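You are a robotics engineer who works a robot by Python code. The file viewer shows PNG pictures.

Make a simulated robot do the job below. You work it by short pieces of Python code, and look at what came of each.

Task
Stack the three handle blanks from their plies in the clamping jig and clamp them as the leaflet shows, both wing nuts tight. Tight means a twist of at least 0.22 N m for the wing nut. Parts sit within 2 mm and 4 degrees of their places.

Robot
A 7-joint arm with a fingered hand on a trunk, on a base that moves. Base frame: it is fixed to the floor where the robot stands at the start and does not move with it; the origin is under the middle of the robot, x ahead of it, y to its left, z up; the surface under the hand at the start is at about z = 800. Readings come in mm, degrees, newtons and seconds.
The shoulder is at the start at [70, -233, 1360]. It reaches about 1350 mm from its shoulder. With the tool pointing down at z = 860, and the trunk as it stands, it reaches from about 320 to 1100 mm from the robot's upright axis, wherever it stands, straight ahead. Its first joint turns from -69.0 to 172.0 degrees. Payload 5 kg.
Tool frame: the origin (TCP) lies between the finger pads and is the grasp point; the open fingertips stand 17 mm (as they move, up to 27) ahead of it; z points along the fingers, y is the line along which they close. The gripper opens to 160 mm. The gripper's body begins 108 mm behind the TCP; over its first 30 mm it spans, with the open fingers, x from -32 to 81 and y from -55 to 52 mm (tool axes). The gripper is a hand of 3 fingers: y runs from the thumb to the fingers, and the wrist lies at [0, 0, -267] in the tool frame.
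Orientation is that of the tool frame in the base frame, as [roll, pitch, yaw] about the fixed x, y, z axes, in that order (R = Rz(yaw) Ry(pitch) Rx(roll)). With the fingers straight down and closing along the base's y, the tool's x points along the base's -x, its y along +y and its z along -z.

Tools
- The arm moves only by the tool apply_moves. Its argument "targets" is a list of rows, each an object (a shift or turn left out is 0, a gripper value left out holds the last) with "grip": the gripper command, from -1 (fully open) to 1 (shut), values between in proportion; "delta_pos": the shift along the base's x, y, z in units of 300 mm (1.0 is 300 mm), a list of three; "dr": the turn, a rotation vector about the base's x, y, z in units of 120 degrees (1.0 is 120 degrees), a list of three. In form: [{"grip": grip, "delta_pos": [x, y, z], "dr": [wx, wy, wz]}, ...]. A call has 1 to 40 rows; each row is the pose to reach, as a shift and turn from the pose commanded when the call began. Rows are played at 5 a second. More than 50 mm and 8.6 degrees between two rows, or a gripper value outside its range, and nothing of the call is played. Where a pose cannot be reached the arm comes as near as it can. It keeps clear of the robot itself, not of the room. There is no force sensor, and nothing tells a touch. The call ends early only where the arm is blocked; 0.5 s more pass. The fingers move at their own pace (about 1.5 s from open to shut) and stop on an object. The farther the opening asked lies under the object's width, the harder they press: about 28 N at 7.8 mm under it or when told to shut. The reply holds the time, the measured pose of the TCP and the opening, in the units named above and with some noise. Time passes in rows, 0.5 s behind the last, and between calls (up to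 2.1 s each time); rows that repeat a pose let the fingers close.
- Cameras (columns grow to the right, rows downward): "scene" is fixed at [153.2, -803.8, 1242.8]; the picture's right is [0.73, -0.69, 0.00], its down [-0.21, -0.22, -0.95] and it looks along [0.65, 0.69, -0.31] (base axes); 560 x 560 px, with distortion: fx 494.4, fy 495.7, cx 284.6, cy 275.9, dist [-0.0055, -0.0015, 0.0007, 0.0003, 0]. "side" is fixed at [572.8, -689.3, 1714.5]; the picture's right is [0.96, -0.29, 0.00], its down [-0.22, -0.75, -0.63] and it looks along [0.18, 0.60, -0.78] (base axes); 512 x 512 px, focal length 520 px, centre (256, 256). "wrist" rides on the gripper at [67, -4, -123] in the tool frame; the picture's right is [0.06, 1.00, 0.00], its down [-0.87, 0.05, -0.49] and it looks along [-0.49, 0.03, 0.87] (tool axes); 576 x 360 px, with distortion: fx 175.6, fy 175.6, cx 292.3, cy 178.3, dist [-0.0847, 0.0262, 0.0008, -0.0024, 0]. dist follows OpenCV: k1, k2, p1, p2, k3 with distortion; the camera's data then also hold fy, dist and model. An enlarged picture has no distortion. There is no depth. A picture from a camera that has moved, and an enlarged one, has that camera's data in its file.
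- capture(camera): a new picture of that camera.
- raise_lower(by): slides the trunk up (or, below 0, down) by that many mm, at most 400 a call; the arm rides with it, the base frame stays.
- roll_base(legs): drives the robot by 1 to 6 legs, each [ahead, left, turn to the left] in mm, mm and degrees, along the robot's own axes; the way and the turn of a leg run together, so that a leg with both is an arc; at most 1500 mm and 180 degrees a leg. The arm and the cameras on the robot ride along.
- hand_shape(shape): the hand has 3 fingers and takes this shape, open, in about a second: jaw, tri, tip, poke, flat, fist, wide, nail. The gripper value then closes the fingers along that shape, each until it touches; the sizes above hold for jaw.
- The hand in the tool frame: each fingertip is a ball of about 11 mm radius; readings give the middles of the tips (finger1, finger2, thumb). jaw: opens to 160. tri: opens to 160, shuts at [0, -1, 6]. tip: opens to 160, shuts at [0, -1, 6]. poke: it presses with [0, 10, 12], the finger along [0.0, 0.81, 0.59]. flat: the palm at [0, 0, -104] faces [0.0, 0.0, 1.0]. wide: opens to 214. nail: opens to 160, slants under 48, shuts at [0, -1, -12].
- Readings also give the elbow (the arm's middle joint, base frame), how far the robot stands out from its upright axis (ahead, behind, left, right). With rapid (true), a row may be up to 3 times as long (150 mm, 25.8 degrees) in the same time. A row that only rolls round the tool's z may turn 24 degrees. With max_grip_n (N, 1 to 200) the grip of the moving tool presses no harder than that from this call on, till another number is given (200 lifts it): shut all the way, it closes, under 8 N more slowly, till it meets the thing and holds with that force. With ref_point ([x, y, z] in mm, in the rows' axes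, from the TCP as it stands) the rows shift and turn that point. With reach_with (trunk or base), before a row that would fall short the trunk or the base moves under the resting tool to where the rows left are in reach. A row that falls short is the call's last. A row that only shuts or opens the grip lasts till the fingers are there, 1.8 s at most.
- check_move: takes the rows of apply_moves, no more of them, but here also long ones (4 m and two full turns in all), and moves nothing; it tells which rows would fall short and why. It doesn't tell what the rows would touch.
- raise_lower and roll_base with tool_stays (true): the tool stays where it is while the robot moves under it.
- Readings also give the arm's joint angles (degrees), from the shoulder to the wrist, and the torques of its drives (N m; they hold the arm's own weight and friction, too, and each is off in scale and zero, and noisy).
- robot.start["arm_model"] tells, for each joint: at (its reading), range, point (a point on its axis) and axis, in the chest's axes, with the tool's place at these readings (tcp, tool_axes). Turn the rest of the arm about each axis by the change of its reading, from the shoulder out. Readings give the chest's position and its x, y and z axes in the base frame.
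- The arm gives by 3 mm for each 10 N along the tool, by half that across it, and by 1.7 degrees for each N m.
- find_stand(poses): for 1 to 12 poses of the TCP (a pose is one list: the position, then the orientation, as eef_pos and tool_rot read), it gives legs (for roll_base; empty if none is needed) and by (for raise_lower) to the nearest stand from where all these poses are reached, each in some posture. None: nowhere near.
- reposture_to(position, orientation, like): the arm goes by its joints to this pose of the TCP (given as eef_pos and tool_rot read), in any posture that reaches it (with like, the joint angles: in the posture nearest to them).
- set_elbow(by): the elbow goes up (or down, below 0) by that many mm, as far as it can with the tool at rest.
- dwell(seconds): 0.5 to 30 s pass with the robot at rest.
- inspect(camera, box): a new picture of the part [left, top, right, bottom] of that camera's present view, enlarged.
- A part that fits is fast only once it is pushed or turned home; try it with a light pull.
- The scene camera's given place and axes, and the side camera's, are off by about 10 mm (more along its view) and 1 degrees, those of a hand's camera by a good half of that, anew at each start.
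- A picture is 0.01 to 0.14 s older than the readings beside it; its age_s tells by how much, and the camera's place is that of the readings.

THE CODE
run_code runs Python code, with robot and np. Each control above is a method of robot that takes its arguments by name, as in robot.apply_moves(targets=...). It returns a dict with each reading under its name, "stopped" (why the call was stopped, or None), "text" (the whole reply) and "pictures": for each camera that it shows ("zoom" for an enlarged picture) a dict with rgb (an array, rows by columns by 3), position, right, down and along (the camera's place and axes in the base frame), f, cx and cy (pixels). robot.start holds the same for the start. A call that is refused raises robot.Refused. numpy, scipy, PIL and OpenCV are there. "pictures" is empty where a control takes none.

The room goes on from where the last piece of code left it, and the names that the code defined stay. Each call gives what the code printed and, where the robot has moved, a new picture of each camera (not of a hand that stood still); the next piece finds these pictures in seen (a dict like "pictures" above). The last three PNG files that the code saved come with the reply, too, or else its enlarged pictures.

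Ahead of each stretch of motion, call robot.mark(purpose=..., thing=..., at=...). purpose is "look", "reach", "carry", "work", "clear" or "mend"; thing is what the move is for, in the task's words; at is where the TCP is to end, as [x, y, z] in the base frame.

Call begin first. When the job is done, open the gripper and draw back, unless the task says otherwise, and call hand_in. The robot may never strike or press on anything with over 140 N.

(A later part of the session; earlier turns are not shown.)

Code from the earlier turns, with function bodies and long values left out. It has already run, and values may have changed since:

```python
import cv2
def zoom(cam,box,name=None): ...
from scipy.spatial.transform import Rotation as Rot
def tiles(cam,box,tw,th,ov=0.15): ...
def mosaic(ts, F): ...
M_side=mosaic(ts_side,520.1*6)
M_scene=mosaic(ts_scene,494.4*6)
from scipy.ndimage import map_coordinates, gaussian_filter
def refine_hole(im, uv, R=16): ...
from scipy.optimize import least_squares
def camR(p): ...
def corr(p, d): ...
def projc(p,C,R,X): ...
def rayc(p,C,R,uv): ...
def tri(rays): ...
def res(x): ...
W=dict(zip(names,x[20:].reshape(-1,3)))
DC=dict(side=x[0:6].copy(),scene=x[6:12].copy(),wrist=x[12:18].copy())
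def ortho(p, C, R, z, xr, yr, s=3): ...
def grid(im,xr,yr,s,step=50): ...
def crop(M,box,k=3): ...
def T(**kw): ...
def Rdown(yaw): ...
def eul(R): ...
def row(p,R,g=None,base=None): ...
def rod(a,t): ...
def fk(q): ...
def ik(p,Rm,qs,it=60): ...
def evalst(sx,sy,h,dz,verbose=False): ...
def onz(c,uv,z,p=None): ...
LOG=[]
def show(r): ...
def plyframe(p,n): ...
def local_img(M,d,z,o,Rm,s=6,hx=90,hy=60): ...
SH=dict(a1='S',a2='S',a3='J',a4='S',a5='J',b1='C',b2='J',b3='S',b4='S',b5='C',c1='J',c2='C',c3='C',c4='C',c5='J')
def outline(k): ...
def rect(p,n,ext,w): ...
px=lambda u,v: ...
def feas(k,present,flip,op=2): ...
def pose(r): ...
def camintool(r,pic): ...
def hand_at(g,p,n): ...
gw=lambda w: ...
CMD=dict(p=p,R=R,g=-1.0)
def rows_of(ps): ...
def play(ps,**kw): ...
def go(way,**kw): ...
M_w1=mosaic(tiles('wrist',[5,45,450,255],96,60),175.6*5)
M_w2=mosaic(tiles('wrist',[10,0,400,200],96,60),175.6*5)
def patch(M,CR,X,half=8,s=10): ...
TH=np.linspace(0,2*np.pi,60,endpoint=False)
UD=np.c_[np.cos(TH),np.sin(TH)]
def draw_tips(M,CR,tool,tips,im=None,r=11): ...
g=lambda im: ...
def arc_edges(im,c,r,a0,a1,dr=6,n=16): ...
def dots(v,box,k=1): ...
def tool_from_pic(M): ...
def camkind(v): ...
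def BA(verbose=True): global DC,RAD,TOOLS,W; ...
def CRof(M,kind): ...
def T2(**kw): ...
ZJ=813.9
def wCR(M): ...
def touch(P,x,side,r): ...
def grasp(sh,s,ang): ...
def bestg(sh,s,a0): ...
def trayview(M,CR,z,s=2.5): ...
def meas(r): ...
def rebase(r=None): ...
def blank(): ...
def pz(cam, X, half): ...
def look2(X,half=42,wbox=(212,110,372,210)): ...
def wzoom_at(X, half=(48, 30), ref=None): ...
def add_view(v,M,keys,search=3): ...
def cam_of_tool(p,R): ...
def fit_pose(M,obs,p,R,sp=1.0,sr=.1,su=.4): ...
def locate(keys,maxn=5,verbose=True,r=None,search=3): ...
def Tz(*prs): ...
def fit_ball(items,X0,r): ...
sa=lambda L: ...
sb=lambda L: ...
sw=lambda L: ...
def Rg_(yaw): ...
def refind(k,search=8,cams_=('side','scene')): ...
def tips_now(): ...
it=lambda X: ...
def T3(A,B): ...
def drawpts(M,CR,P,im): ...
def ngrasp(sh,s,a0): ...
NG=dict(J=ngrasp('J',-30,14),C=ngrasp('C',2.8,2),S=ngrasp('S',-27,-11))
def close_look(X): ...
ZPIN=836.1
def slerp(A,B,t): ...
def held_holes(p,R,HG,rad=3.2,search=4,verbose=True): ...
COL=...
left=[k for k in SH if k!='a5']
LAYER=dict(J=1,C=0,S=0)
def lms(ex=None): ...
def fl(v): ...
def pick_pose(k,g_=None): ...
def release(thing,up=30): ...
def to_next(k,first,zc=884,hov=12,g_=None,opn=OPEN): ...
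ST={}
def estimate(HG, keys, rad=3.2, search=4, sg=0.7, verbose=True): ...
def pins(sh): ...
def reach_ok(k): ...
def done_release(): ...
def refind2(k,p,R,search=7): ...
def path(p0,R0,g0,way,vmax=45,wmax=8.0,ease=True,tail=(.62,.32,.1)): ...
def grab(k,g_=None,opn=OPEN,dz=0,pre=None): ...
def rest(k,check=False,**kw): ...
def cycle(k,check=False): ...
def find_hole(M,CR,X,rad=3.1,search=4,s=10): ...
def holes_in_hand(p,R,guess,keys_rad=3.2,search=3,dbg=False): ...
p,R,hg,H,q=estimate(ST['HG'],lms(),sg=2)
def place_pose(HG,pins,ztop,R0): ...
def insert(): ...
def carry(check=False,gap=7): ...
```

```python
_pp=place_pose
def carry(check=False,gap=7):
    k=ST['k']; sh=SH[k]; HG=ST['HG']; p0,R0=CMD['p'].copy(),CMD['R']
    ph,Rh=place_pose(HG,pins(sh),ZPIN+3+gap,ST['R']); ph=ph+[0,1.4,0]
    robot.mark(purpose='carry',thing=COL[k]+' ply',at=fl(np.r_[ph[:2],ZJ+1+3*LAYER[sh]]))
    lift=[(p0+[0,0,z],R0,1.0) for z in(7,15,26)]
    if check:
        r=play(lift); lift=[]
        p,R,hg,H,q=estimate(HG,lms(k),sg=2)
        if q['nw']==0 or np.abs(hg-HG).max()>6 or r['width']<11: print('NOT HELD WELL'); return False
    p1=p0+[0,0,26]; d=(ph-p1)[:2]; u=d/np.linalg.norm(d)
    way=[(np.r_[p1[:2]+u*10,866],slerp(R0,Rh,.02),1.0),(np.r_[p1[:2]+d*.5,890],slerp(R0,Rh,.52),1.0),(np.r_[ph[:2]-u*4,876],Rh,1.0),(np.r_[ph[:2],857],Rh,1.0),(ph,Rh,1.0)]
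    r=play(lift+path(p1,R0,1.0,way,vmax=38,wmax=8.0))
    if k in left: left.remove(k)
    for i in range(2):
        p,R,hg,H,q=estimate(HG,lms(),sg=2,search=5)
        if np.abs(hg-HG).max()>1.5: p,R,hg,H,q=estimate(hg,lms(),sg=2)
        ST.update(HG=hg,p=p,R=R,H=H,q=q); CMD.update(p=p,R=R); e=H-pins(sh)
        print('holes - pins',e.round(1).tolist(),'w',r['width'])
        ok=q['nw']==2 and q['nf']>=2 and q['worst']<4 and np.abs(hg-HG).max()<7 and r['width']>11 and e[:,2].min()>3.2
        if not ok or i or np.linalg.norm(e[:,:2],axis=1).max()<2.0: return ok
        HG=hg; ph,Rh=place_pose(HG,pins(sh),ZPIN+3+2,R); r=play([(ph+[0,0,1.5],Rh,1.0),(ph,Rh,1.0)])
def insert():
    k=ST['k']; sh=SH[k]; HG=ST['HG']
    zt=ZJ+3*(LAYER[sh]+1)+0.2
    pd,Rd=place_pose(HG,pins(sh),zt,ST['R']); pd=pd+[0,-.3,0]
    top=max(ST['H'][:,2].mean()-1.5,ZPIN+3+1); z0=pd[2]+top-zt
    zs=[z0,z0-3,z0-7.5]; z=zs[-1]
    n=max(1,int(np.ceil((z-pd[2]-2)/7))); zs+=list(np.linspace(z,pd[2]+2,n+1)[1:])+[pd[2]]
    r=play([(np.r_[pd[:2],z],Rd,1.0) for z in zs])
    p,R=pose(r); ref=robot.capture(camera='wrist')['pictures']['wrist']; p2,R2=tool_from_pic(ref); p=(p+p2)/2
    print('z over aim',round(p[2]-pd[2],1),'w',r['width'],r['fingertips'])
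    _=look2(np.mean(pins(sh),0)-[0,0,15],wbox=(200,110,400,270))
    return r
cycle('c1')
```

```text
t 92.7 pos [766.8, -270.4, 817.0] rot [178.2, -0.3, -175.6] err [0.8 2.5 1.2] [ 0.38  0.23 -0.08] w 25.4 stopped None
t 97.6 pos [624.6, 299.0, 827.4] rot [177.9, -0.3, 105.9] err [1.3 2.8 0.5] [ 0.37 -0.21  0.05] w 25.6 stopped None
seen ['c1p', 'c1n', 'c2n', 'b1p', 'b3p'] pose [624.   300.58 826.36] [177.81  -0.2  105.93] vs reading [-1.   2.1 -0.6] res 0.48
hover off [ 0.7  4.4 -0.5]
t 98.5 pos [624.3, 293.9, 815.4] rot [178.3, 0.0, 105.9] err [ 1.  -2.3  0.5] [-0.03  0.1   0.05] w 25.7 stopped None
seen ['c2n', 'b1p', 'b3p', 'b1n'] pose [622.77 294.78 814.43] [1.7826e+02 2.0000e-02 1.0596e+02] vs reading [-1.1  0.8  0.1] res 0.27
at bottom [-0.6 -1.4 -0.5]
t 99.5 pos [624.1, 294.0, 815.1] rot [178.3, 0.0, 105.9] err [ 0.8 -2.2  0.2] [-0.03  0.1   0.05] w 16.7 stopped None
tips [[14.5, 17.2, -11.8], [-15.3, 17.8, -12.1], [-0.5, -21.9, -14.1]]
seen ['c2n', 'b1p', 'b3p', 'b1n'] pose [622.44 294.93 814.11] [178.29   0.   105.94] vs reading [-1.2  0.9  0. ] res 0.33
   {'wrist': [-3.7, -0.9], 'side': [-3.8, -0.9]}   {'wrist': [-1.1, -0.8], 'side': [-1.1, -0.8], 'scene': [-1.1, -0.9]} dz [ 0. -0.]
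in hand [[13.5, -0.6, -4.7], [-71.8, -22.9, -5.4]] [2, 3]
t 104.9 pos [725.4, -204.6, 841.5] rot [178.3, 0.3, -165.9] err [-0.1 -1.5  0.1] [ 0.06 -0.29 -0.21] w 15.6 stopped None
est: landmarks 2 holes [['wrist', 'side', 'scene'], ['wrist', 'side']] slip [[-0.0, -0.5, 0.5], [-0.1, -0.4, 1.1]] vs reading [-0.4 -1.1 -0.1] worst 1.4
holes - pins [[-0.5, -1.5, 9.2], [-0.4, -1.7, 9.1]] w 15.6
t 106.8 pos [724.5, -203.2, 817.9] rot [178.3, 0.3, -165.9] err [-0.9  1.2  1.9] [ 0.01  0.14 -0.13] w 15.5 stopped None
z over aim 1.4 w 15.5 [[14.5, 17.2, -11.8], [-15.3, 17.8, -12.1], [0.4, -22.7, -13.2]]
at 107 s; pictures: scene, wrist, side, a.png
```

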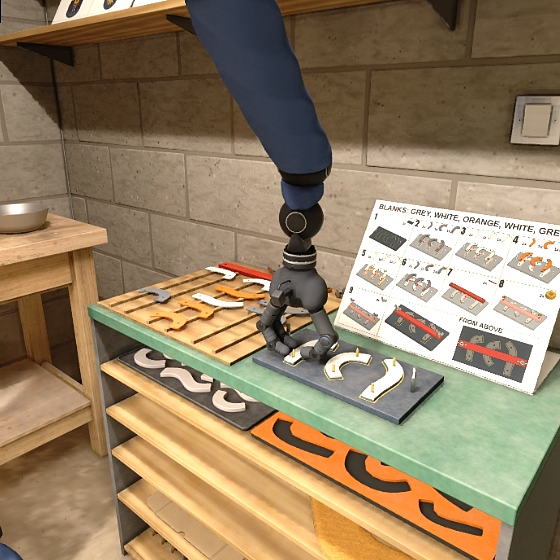

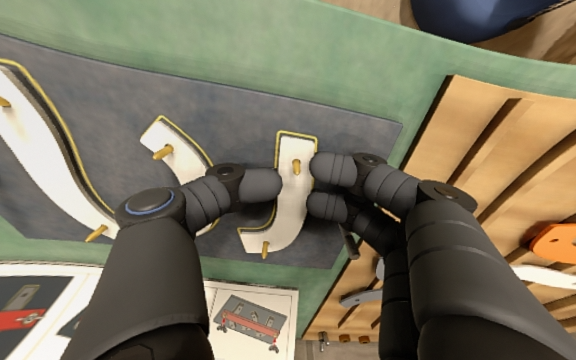

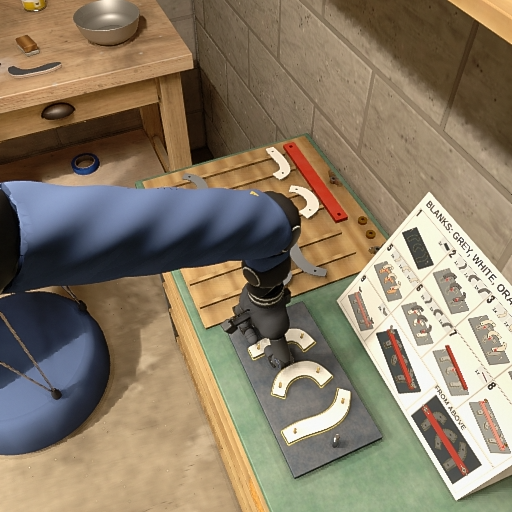

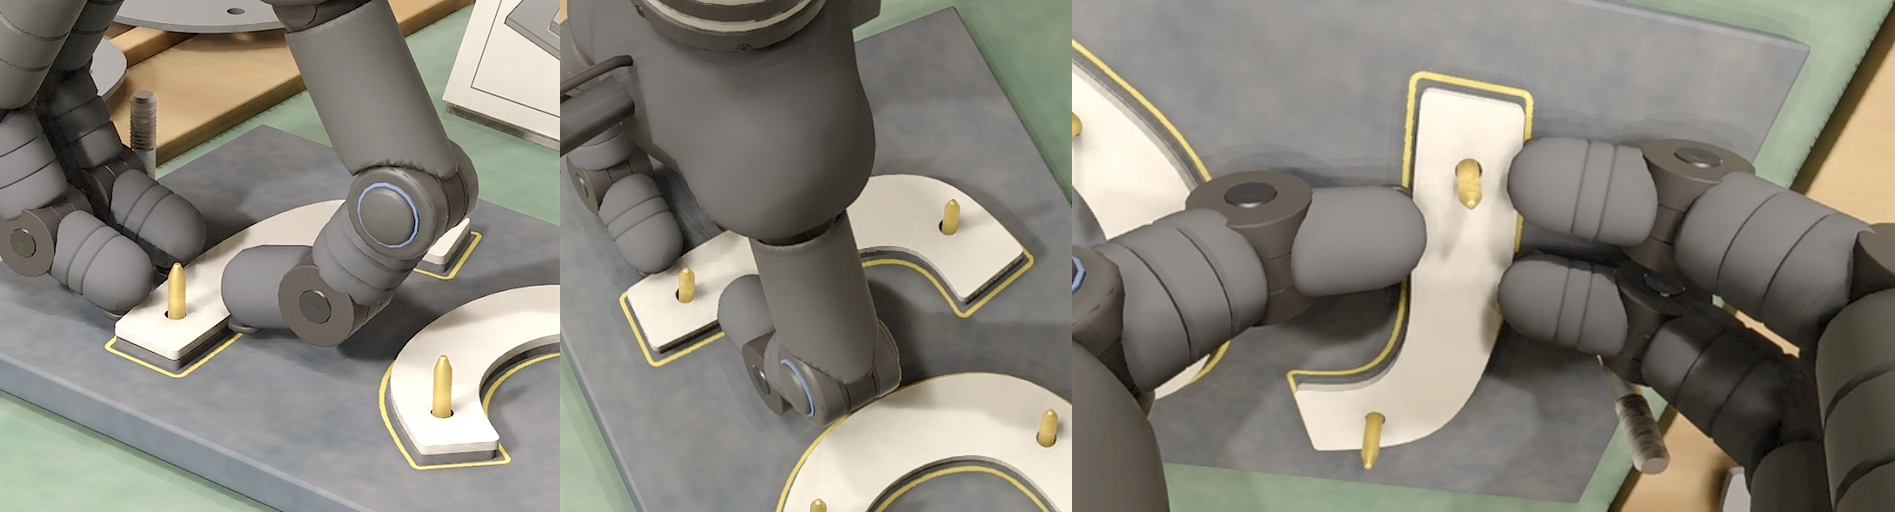

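```python
NG0={k:dict(v) for k,v in NG.items()}
NG['C']=ngrasp('C',2.8,2); u=Rot.from_euler('z',-3,degrees=True).as_matrix()[:2,:2]@NG['C']['u']; NG['C']['u']=u
for k in NG: NG[k]['c']=NG[k]['c']+1.2*NG[k]['u']
cycle('b1')
```

```text
t 108.0 pos [724.0, -203.0, 817.4] rot [178.3, 0.3, -165.9] err [-1.4  1.4  1.4] [ 0.01  0.14 -0.13] w 24.9 stopped None
t 111.7 pos [650.7, 112.9, 828.3] rot [178.3, -0.1, 94.8] err [-1.1 -0.4  1.4] [ 0.09  0.11 -0.03] w 25.2 stopped None
seen ['b1p', 'b2p', 'b1n', 'b3p'] pose [648.88 114.02 827.82] [ 1.7831e+02 -1.0000e-01  9.4860e+01] vs reading [-1.2  0.9  0.1] res 0.07
hover off [-2.9  0.7  0.9]
t 112.6 pos [653.4, 110.6, 816.3] rot [178.3, -0.1, 94.9] err [ 1.6 -2.7  1.4] [0.09 0.11 0.07] w 25.2 stopped None
seen ['b2p', 'b3p', 'b4n'] pose [652.28 112.15 815.3 ] [ 1.7835e+02 -1.0000e-01  9.4920e+01] vs reading [-0.8  1.5 -0. ] res 0.14
at bottom [ 0.5 -1.1  0.4]
t 113.7 pos [653.5, 110.6, 816.4] rot [178.3, -0.1, 94.9] err [ 1.7 -2.7  1.5] [0.09 0.11 0.07] w 16.1 stopped None
tips [[15.6, 18.5, -10.6], [-14.7, 19.0, -11.5], [0.7, -22.4, -12.6]]
seen ['b2p', 'b3p', 'b4n'] pose [652.34 112.18 815.39] [ 1.7833e+02 -1.1000e-01  9.4930e+01] vs reading [-0.9  1.6  0. ] res 0.29
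   {'wrist': [-1.5, -1.2]}   {'wrist': [1.7, -1.2], 'side': [1.7, -0.3], 'scene': [1.9, -0.3]} dz [0.  0.4]
in hand [[40.5, -20.8, -3.9], [-36.3, -16.5, -4.3]] [1, 3]
t 118.0 pos [769.3, -271.2, 840.3] rot [178.3, -0.6, -177.3] err [ 2.2 -0.8 -2.2] [ 0.04  0.26 -0.08] w 15.6 stopped None
est: landmarks 3 holes [['wrist', 'side', 'scene'], ['wrist']] slip [[0.1, 0.3, 0.3], [0.1, 0.3, 0.4]] vs reading [-0.5 -1.4  0.6] worst 1.8
holes - pins [[1.9, 0.0, 7.5], [1.8, -0.2, 7.2]] w 15.6
t 119.6 pos [767.8, -271.2, 822.0] rot [178.3, -0.6, -176.9] err [0.5 1.2 2.1] [-0.07  0.34  0.28] w 15.9 stopped None
z over aim 1.0 w 15.9 [[15.6, 18.5, -10.6], [-14.9, 18.8, -11.3], [-0.7, -21.5, -12.7]]
at 120 s; pictures: scene, wrist, side, a.png
```

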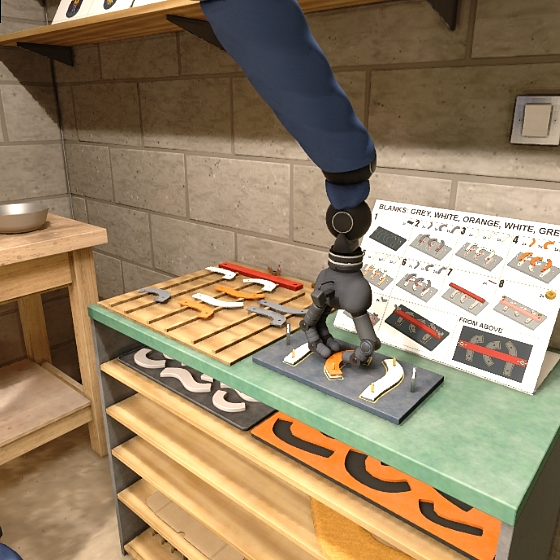

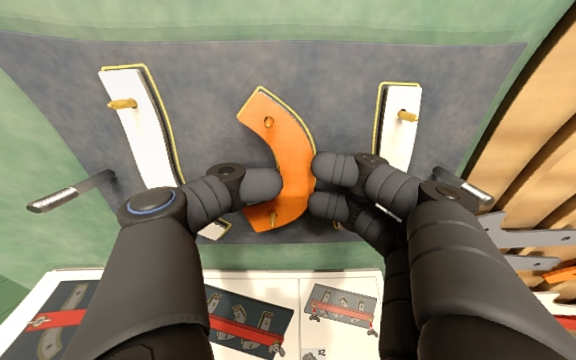

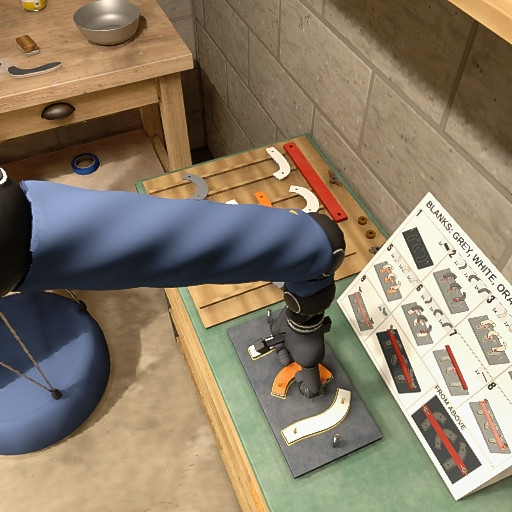

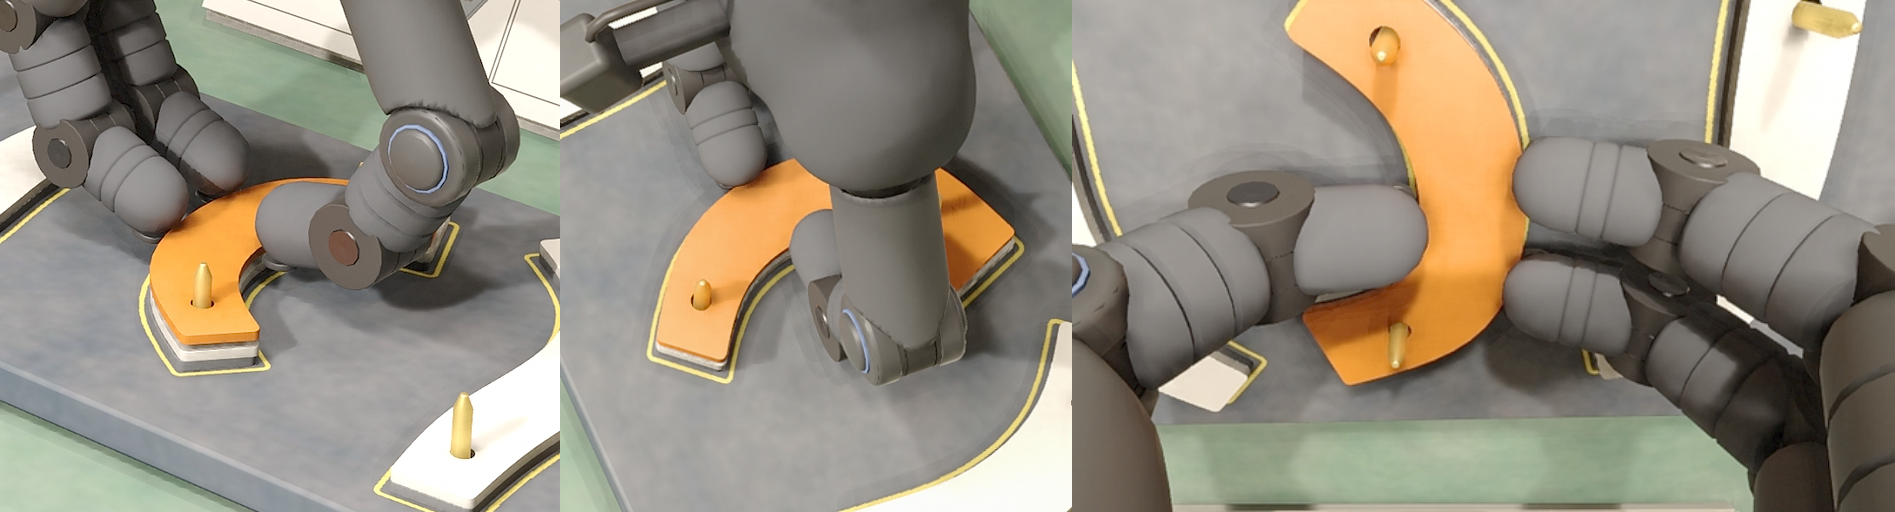

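```python
done_release(); to_next('b2',None,g_=NG0['J'],opn=24); rest('b2',g_=NG0['J'],opn=24)
```

```text
t 120.7 pos [767.4, -270.8, 822.0] rot [178.3, -0.5, -176.7] err [0.1 1.6 2.1] [-0.07  0.24  0.48] w 26.7 stopped None
t 124.1 pos [717.6, 156.6, 830.1] rot [178.5, 0.0, 106.3] err [0.1 0.2 3.2] [-0.08  0.29  0.47] w 24.9 stopped None
seen ['c2n', 'b2p', 'b2n', 'b4p', 'b3n'] pose [716.78 158.08 828.87] [178.51   0.   106.19] vs reading [-1.   1.4 -1.2] res 0.57
hover off [-0.7  1.6  2. ]
t 125.0 pos [718.8, 156.4, 815.5] rot [177.9, 0.2, 105.7] err [ 1.3 -0.   0.6] [-0.11 -0.34 -0.13] w 24.7 stopped None
seen ['c2n', 'b3n', 'a3p', 'b5p', 'a4p'] pose [717.46 156.41 815.19] [1.7790e+02 1.2000e-01 1.0576e+02] vs reading [-1.5  0.5 -0.6] res 0.4
at bottom [-0.  -0.   0.3]
t 126.0 pos [717.9, 155.5, 814.1] rot [177.9, 0.2, 105.7] err [ 0.4 -0.9 -0.8] [-0.11 -0.34 -0.13] w 17.7 stopped None
tips [[15.0, 17.8, -12.4], [-14.5, 19.3, -11.0], [0.0, -20.5, -14.1]]
seen ['c2n', 'b3n', 'a3p', 'b5p', 'a4p'] pose [717.68 156.18 814.4 ] [1.7786e+02 1.2000e-01 1.0575e+02] vs reading [-0.   1.4 -0.3] res 0.55
   {'wrist': [-1.9, -0.4], 'side': [-2.0, -0.2]}   {'wrist': [0.5, -0.4], 'scene': [0.4, -0.3]} dz [0.1 0. ]
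in hand [[12.9, -0.1, -4.5], [-72.5, -22.4, -5.1]] [2, 2]
t 130.3 pos [725.7, -203.7, 840.8] rot [177.5, 0.1, -165.9] err [ 0.8  0.  -0.9] [ 0.34  0.14 -0.19] w 16.8 stopped None
est: landmarks 2 holes [['wrist', 'side', 'scene'], ['wrist', 'side']] slip [[-0.1, -0.3, 0.3], [0.0, -0.4, 1.6]] vs reading [-1.  -1.8 -1. ] worst 2.3
est: landmarks 2 holes [['wrist', 'side', 'scene'], ['wrist', 'side']] slip [[-0.0, 0.0, 0.0], [-0.0, 0.0, 0.0]] vs reading [-0.8 -1.7 -1. ] worst 2.2
holes - pins [[0.3, -0.5, 8.7], [0.3, -0.9, 7.1]] w 16.8
t 131.8 pos [725.1, -204.0, 820.9] rot [177.6, 1.3, -165.5] err [0.2 1.1 1.7] [ 0.19 -0.22  0.16] w 16.2 stopped None
z over aim 1.7 w 16.2 [[15.0, 17.8, -12.4], [-14.8, 19.2, -11.7], [0.0, -21.7, -12.8]]
at 132 s; pictures: scene, wrist, side, a.png
```

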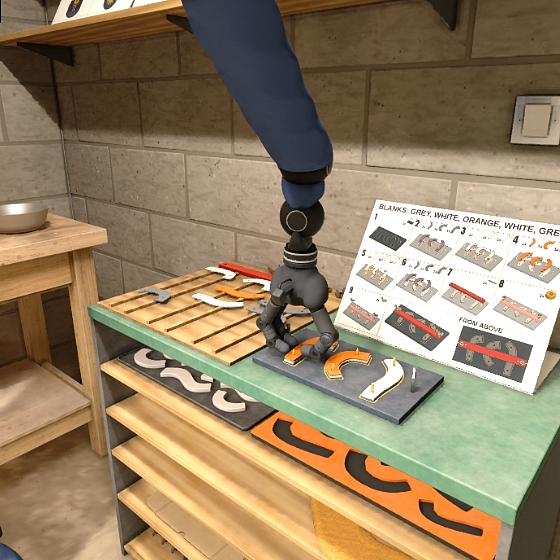

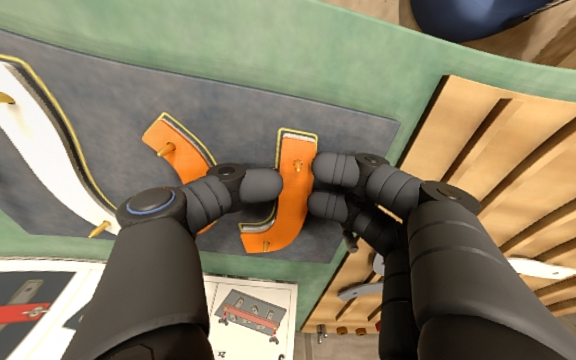

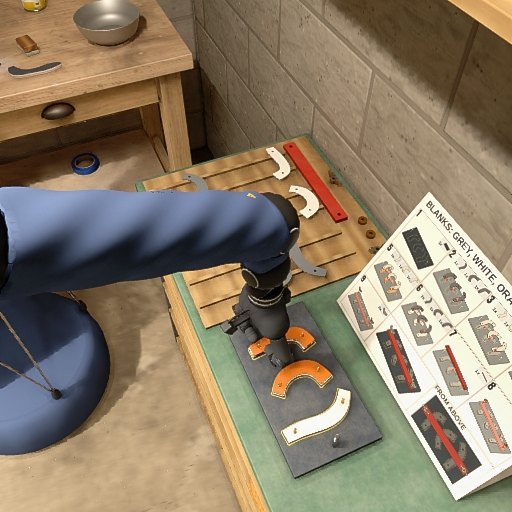

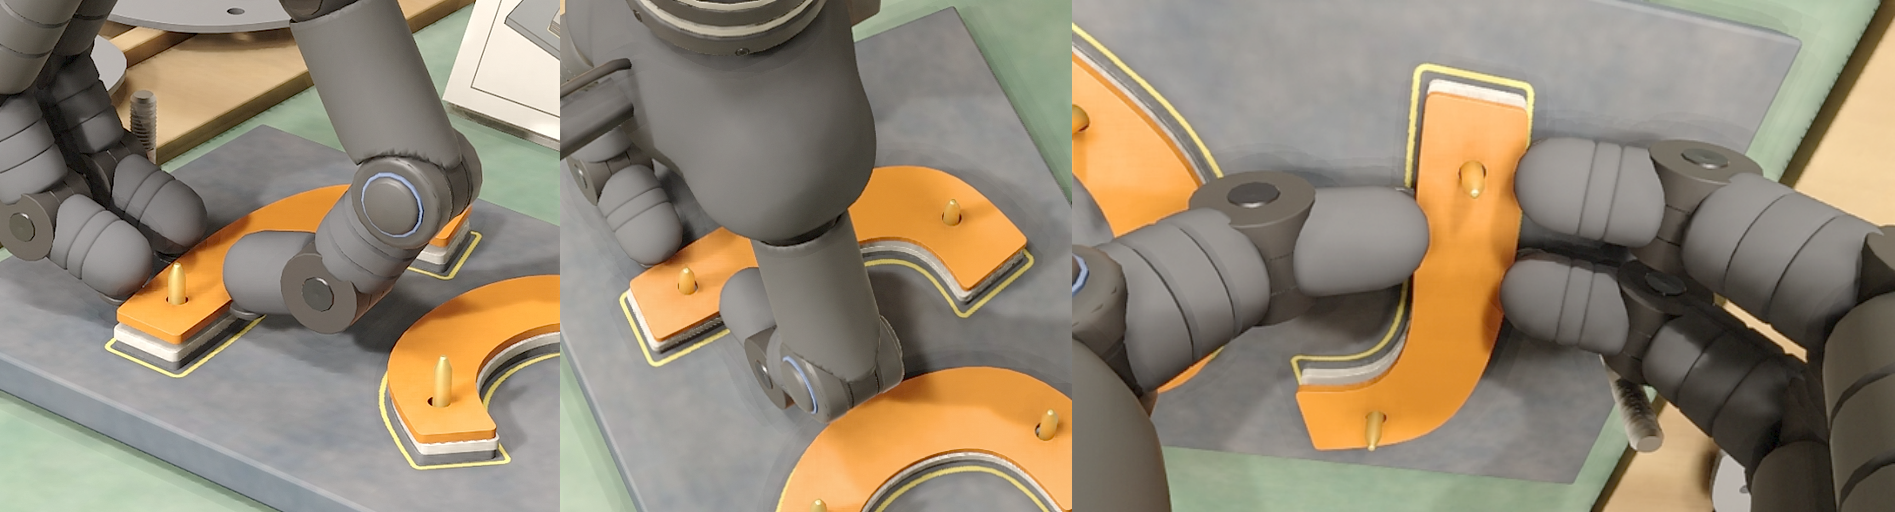

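```python
def verify(k):
    out=[]
    for e in 'pn':
        d=[]
        for cam in('side','scene'):
            M=pz(cam,W[k+e],42 if cam=='side' else 46); h=find_hole(M,corr(M,DC[cam]),W[k+e],rad=3.2,search=5)
            if h and h['e']<.15 and h['sc']>.1 and abs(h['r']-3.2)<.3: d.append((h['X']-W[k+e])[:2].round(1).tolist())
        out.append(d)
    print(k,'off',out)
for k in left: verify(k)
cycle('b4')
```

```text
a3 off [[[-0.0, -0.1]], []]
a4 off [[[0.1, -0.1]], [[-0.0, -0.0], [-0.0, -0.0]]]
b3 off [[[-0.0, 0.1]], [[-0.0, 0.1]]]
b4 off [[[0.0, 0.1]], [[-0.0, 0.0]]]
b5 off [[[0.0, -0.1], [-0.0, -0.0]], [[-0.1, -0.0], [-0.1, -0.0]]]
c2 off [[[0.0, 0.0], [0.0, -0.2]], [[-0.0, -0.2]]]
c5 off [[[0.0, -0.0], [0.1, 0.2]], [[0.0, -0.1], [-0.1, -0.1]]]
t 132.8 pos [725.5, -204.0, 820.9] rot [177.6, 1.3, -165.5] err [0.6 1.1 1.7] [ 0.19 -0.22  0.16] w 25.1 stopped None
t 136.6 pos [838.8, 165.9, 828.2] rot [178.4, 0.0, 92.7] err [-1.6 -1.   1.3] [-0.01  0.2  -0.04] w 25.4 stopped None
seen ['b4p', 'b3p', 'b5p', 'c2n', 'b4n'] pose [839.19 166.84 827.89] [178.41  -0.    92.74] vs reading [0.3 1.2 0.1] res 0.64
hover off [-1.2 -0.   1. ]
t 137.5 pos [842.1, 167.2, 816.1] rot [178.3, 0.2, 92.8] err [1.7 0.3 1.2] [-0.2   0.09  0.06] w 25.4 stopped None
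seen ['b3p', 'c5n', 'b5p', 'b3n', 'a4p'] pose [841.91 168.48 815.3 ] [178.23   0.19  92.84] vs reading [ 0.2  1.  -0.3] res 0.9
at bottom [1.5 1.6 0.4]
t 138.6 pos [842.3, 166.9, 815.8] rot [178.3, 0.2, 92.8] err [1.9 0.  0.9] [-0.2   0.09  0.06] w 16.8 stopped None
tips [[15.0, 17.9, -12.3], [-14.6, 18.3, -11.4], [0.0, -22.5, -14.1]]
seen ['b3p', 'c5n', 'b5p', 'b3n', 'a4p'] pose [842.12 168.18 814.92] [178.19   0.2   92.83] vs reading [ 0.3  1.  -0.4] res 0.71
   {'wrist': [0.9, 0.1], 'side': [1.0, 0.6]}   {'wrist': [0.0, -0.7], 'side': [-0.2, -0.1], 'scene': [0.5, 0.3]} dz [0.4 0.3]
in hand [[22.4, -1.7, -4.4], [-79.1, 19.1, -3.2]] [2, 3]
t 143.5 pos [749.9, -377.2, 842.0] rot [178.1, 0.2, -176.8] err [2.5 0.4 0.1] [ 0.07  0.06 -0.2 ] w 15.9 stopped None
est: landmarks 2 holes [['wrist', 'side', 'scene'], ['wrist', 'side', 'scene']] slip [[-0.3, 0.3, 1.2], [0.2, 1.6, 1.2]] vs reading [-1.2 -1.3 -0.3] worst 1.7
est: landmarks 2 holes [['wrist', 'side', 'scene'], ['wrist', 'side', 'scene']] slip [[0.1, 0.0, -0.2], [0.1, -0.0, -0.0]] vs reading [-1.1 -1.3 -0.6] worst 1.7
holes - pins [[1.5, 1.4, 8.3], [1.2, 2.5, 8.4]] w 15.9
t 144.1 pos [748.0, -378.5, 838.6] rot [178.1, 0.3, -177.2] err [0.7 1.1 0.7] [-0.05 -0.02  0.15] w 15.9 stopped None
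est: landmarks 1 holes [['wrist', 'side', 'scene'], ['wrist', 'side', 'scene']] slip [[-0.1, 0.0, 0.2], [-0.1, 0.0, 0.2]] vs reading [-0.9 -1.1 -0.6] worst 1.4
holes - pins [[-0.5, 0.7, 4.4], [-0.6, 1.0, 4.6]] w 15.9
t 145.6 pos [748.4, -379.2, 822.8] rot [178.1, 0.3, -177.2] err [1.2 0.7 2.7] [-0.04 -0.03  0.16] w 16.1 stopped None
z over aim 1.9 w 16.1 [[14.8, 18.2, -11.0], [-15.0, 18.9, -11.5], [0.0, -22.5, -14.1]]
at 146 s; pictures: scene, wrist, side, a.png
```

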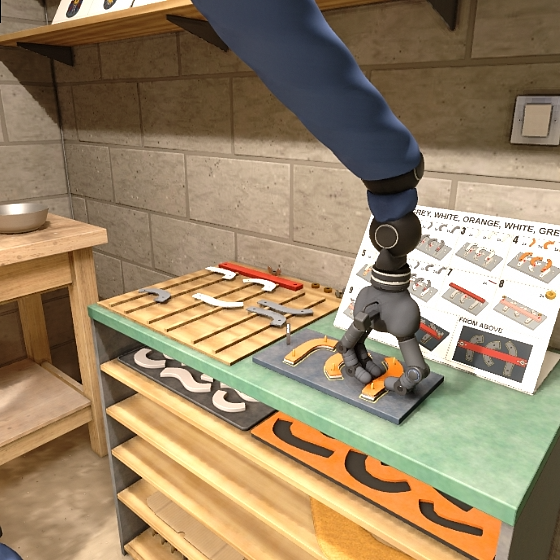

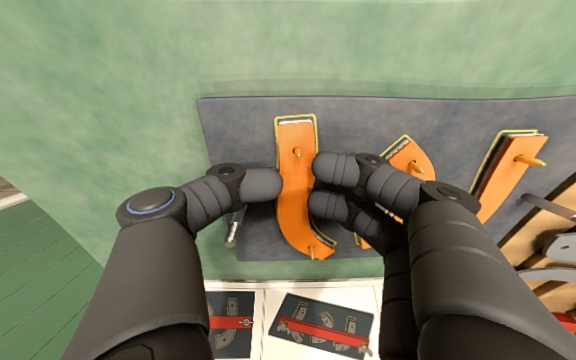

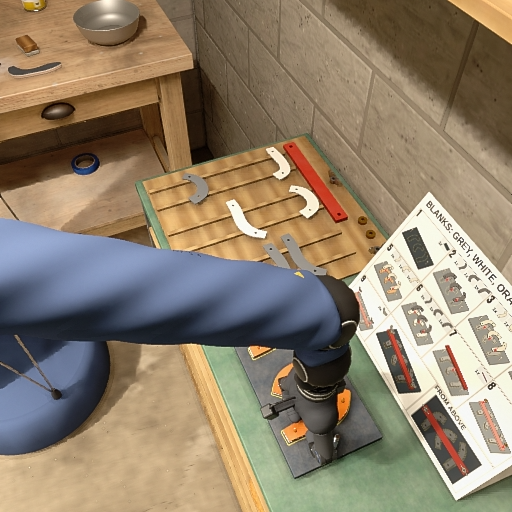

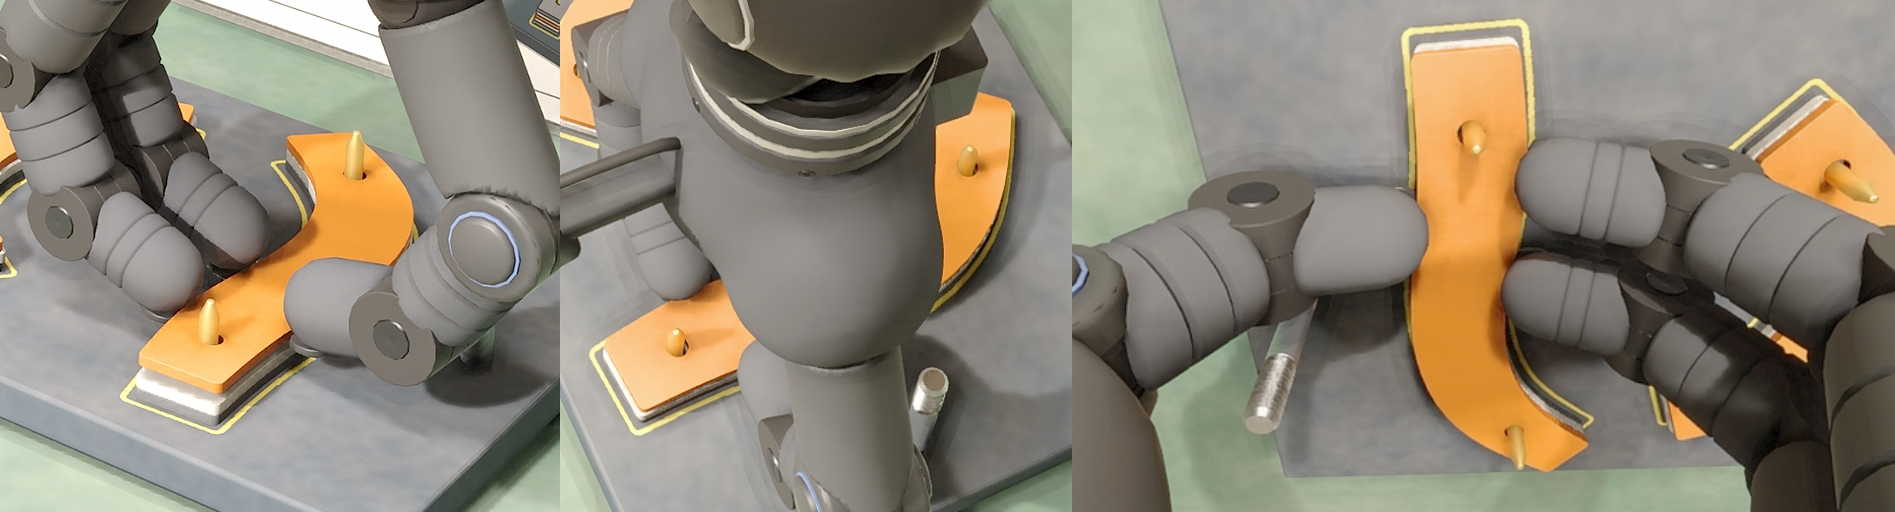

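```python
def insert():
    k=ST['k']; sh=SH[k]; HG=ST['HG']
    zt=ZJ+3*(LAYER[sh]+1)-0.7
    pd,Rd=place_pose(HG,pins(sh),zt,ST['R']); pd=pd+[0,-.3,0]
    top=max(ST['H'][:,2].mean()-1.5,ZPIN+3+1); z0=pd[2]+top-zt
    zs=[z0,z0-3,z0-7.5]; z=zs[-1]
    n=max(1,int(np.ceil((z-pd[2]-2)/7))); zs+=list(np.linspace(z,pd[2]+2,n+1)[1:])+[pd[2]]
    r=play([(np.r_[pd[:2],z],Rd,1.0) for z in zs])
    p,R=pose(r); ref=robot.capture(camera='wrist')['pictures']['wrist']; p2,R2=tool_from_pic(ref); p=(p+p2)/2
    print('z over aim',round(p[2]-pd[2],1),'w',r['width'],r['fingertips'])
    _=look2(np.mean(pins(sh),0)-[0,0,15],wbox=(200,110,400,270))
    return r
cycle('b3')
```

```text
t 146.8 pos [748.8, -380.8, 822.8] rot [178.1, 0.3, -177.2] err [ 1.6 -0.9  2.7] [-0.04 -0.03  0.16] w 25.2 stopped None
t 150.5 pos [767.7, 159.8, 828.7] rot [178.3, -0.1, 92.6] err [0.9 1.9 1.8] [ 0.1   0.1  -0.15] w 25.4 stopped None
seen ['b3p', 'c2n', 'b3n', 'c5n', 'b5p'] pose [767.43 160.25 828.66] [ 1.7834e+02 -2.0000e-02  9.2710e+01] vs reading [-0.5  0.3 -0.5] res 0.87
hover off [0.6 2.4 1.8]
t 151.3 pos [767.7, 156.0, 815.0] rot [178.4, -0.2, 92.7] err [ 0.9 -1.9  0.1] [ 0.19  0.21 -0.05] w 25.7 stopped None
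seen ['c2n', 'b5p', 'a3p', 'a4p', 'a3n'] pose [767.22 157.42 815.07] [ 1.7832e+02 -7.0000e-02  9.2790e+01] vs reading [-0.8  1.4  0. ] res 0.5
at bottom [ 0.4 -0.5  0.2]
t 152.3 pos [767.6, 155.8, 814.8] rot [178.3, -0.2, 92.7] err [ 0.8 -2.1 -0.1] [ 0.2   0.11 -0.05] w 17.6 stopped None
tips [[15.2, 18.6, -11.1], [-14.9, 18.8, -11.9], [0.9, -21.9, -13.0]]
seen ['c2n', 'b5p', 'a3p', 'a4p', 'a3n'] pose [767.02 157.22 814.7 ] [ 1.7827e+02 -7.0000e-02  9.2770e+01] vs reading [-0.9  1.3 -0.2] res 0.55
   {'wrist': [-1.0, -0.1], 'side': [-1.0, 0.1]}   {'wrist': [-0.3, -0.4], 'side': [-0.3, 0.4], 'scene': [0.2, 0.9]} dz [0.1 0.4]
in hand [[24.3, -2.1, -4.2], [-76.7, 20.6, -3.9]] [2, 3]
t 156.9 pos [750.6, -379.0, 840.6] rot [178.4, -0.3, -177.9] err [ 1.3 -1.4 -1.3] [-0.1   0.08 -0.25] w 16.5 stopped None
est: landmarks 1 holes [['wrist', 'side', 'scene'], ['wrist', 'side', 'scene']] slip [[-0.2, 0.4, 0.9], [-0.1, 0.8, 0.7]] vs reading [-1.3 -2.2  0.1] worst 2.7
holes - pins [[-0.1, -1.1, 6.9], [-0.0, -1.0, 6.9]] w 16.5
t 158.2 pos [751.1, -378.9, 823.3] rot [178.1, -0.1, -177.6] err [1.9 0.9 1.5] [ 0.35 -0.16  0.26] w 16.4 stopped None
z over aim 1.1 w 16.4 [[14.1, 17.8, -10.9], [-14.8, 19.2, -11.5], [0.9, -21.9, -13.0]]
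at 158 s; pictures: scene, wrist, side, a.png
```

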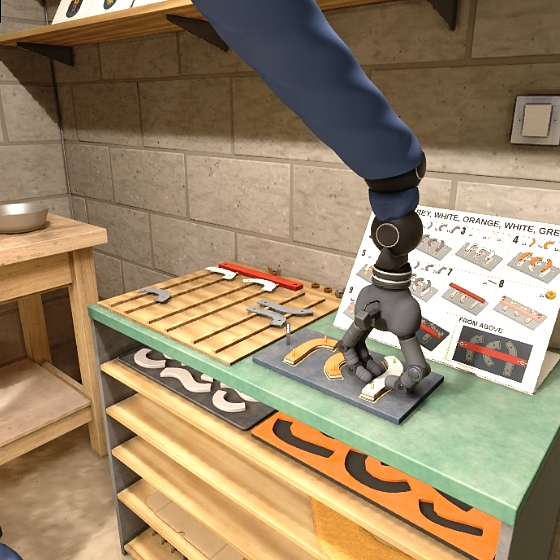

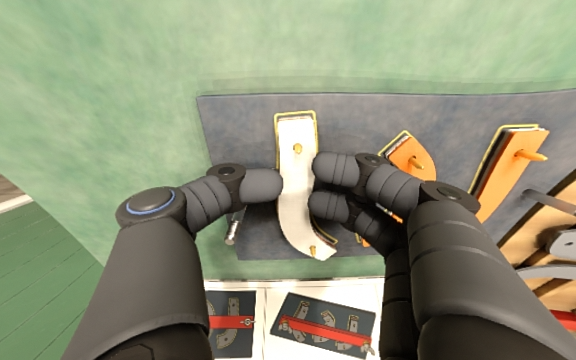

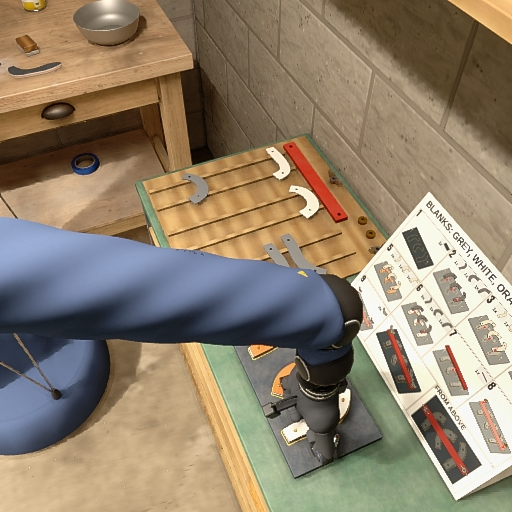

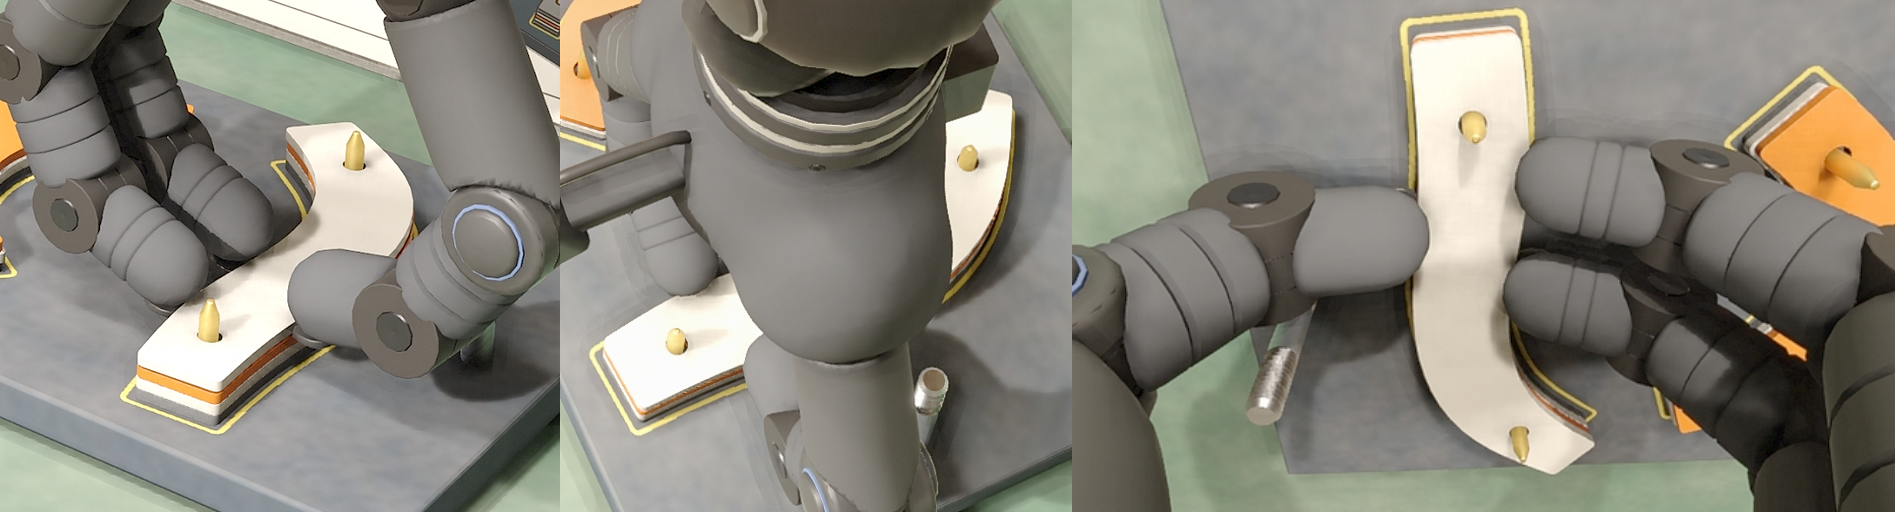

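```python
for k,r0 in(('barp',4.7),('barn',4.7),('w1',4.3),('w2',4.3),('n1',4.2),('n2',4.2)):
    rays=[]
    for M,CR in((M_side,corr(M_side,DC['side'])),(M_scene,corr(M_scene,DC['scene'])),(M_w1,cam_of_tool(*TOOLS['w1'])),(M_w2,cam_of_tool(*TOOLS['w2']))):
        h=find_hole(M,CR,W[k],rad=r0,search=2)
        if h: print(k,(h['X']-W[k])[:2].round(1),round(h['r'],2),round(h['e'],2),round(float(h['sc']),2),end=' | ')
    print()
```

```text
barp [-0.  0.] 4.96 0.06 0.2 | barp [0.5 0.6] 5.05 0.09 0.16 | barp [0.1 0.1] 4.97 0.03 0.21 | 
barn [0. 0.] 4.87 0.04 0.21 | barn [0.1 0.2] 5.08 0.12 0.16 | barn [0.1 0.2] 4.94 0.04 0.21 | barn [0.1 0.1] 4.95 0.05 0.2 | 
w1 [0. 0.] 4.41 0.05 0.22 | w1 [ 0. -0.] 4.68 0.09 0.17 | w1 [0.2 0.2] 4.44 0.05 0.21 | w1 [-0.  0.] 4.47 0.03 0.24 | 
w2 [0.1 0.1] 4.48 0.03 0.22 | w2 [0.3 0.2] 4.66 0.07 0.2 | w2 [0.3 0.1] 4.57 0.03 0.21 | w2 [ 0.1 -0. ] 4.49 0.04 0.25 | 
n1 [-0.   0.1] 4.4 0.04 0.23 | n1 [0.5 0.5] 4.6 0.15 0.18 | n1 [0.  0.1] 4.48 0.1 0.23 | 
n2 [-0.1  0.4] 4.46 0.04 0.21 | n2 [0.8 1. ] 4.43 0.21 0.11 | n2 [ 0.4 -0.3] 4.57 0.06 0.16 | n2 [-0.1 -1.2] 4.31 0.14 0.02 |
at 158 s; pictures: none, as the robot has not moved
```

```python
LR=dict(barp=4.95,barn=4.95,w1=4.47,w2=4.5,n1=4.45,n2=4.45)
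EXTRA=['barp','barn','w1','w2']
def lms(ex=None): return [k+e for k in left for e in 'pn' if k!=ex]+[k for k in EXTRA if not(ex and k.startswith(ex))]
def landmarks(keys,ref,CR,maxn=5,search=3):
    obs={}
    for k in sorted(keys,key=lambda k:np.linalg.norm(W[k]-CR[0]))[:maxn+5]:
        M=wzoom_at(W[k],ref=ref)
        if M is None: continue
        r0=LR.get(k,3.2); h=find_hole(M,CR,W[k],rad=r0,search=search)
        if h and h['e']<.1 and h['sc']>.12 and abs(h['r']-r0)<.25: obs[k]=(h['uv']-[M['cx'],M['cy']])/M['f']*900
        if len(obs)>=maxn: break
    return obs
def reading():
    ref=robot.capture(camera='wrist')['pictures']['wrist']
    p,R=tool_from_pic(ref); p2,R2=pose(LOG[-1]); return (p+p2)/2,Rot.from_rotvec(.5*(R2*R.inv()).as_rotvec())*R,ref
def locate(keys,maxn=5,verbose=True):
    p,R,ref=reading(); obs=landmarks(keys,ref,cam_of_tool(p,R),maxn)
    if not obs: print('no landmarks'); return p,R
    pn,Rn,e=fit_pose(dict(f=900,cx=0,cy=0),obs,p,R,sp=.9,sr=.05)
    if verbose: print('seen',list(obs),'pose',pn.round(2),fl(eul(Rn)),'vs reading',(pn-p).round(1),'res',np.abs(e).max().round(2))
    return pn,Rn
done_release(); to_next('c5',None,g_=NG0['J'],opn=24); rest('c5',g_=NG0['J'],opn=24)
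```

```text
t 159.5 pos [751.4, -379.0, 823.1] rot [178.1, 0.0, -177.8] err [2.2 0.8 1.3] [ 0.36 -0.26  0.06] w 26.6 stopped None
t 164.3 pos [919.1, 334.6, 829.8] rot [178.2, 0.2, 106.4] err [1.4 1.8 2.9] [-0.19 -0.06  0.55] w 25.8 stopped None
seen ['c5n', 'b5p', 'b5n', 'barn'] pose [918.89 335.47 828.99] [178.2, 0.2, 106.3] vs reading [-0.2  1.3 -0.3] res 0.29
hover off [1.2 2.6 2.1]
t 165.3 pos [918.0, 330.3, 814.2] rot [178.1, -0.1, 105.5] err [ 0.3 -2.5 -0.7] [ 0.12 -0.07 -0.35] w 25.8 stopped None
seen ['b5p', 'b5n', 'barn', 'w2'] pose [917.82 331.42 814.37] [178.1, -0.1, 105.5] vs reading [ 0.2  1.  -0.2] res 0.29
at bottom [ 0.1 -1.4 -0.5]
t 166.3 pos [918.2, 330.2, 814.4] rot [178.0, 0.0, 105.5] err [ 0.5 -2.6 -0.5] [ 0.05 -0.19 -0.35] w 16.9 stopped None
tips [[15.3, 18.2, -11.6], [-14.0, 18.3, -12.5], [0.0, -22.0, -13.4]]
seen ['b5p', 'b5n', 'barn', 'w2'] pose [918.04 331.09 814.38] [178.0, -0.0, 105.5] vs reading [ 0.2  0.8 -0.4] res 0.21
   {'wrist': [-2.4, -1.2]}   {'wrist': [-0.5, -1.0], 'side': [-0.5, -0.7], 'scene': [-0.6, -0.7]} dz [0.  0.1]
in hand [[13.5, -0.4, -4.4], [-71.3, -22.8, -5.3]] [1, 3]
t 171.0 pos [724.2, -205.4, 839.8] rot [177.7, -0.3, -165.9] err [-1.5 -2.2 -1.9] [ 0.22  0.31 -0.36] w 15.7 stopped None
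est: landmarks 1 holes [['wrist', 'side', 'scene'], ['wrist', 'side']] slip [[-0.4, -0.0, 1.0], [-0.7, -0.1, 1.4]] vs reading [-0.4 -1.6 -0.4] worst 2.0
holes - pins [[-1.0, -2.8, 6.7], [-1.1, -3.3, 5.8]] w 15.7
t 171.7 pos [726.2, -203.8, 839.2] rot [177.8, 0.6, -165.5] err [1.  0.9 1.5] [ 0.17 -0.33  0.08] w 15.7 stopped None
est: landmarks 1 holes [['wrist', 'side', 'scene'], ['wrist', 'side']] slip [[0.1, 0.0, -0.2], [-0.1, 0.0, 0.0]] vs reading [-0.5 -0.2 -0.2] worst 0.7
holes - pins [[0.3, 0.7, 5.9], [0.3, 1.0, 6.0]] w 15.7
t 173.0 pos [726.4, -202.8, 820.7] rot [177.8, 0.4, -165.5] err [ 1.2  2.2 -1. ] [-0.01 -0.    0.11] w 15.8 stopped None
z over aim -0.4 w 15.8 [[15.4, 18.3, -11.0], [-14.8, 18.2, -10.9], [0.0, -22.0, -13.4]]
at 173 s; pictures: scene, wrist, side, a.png
```

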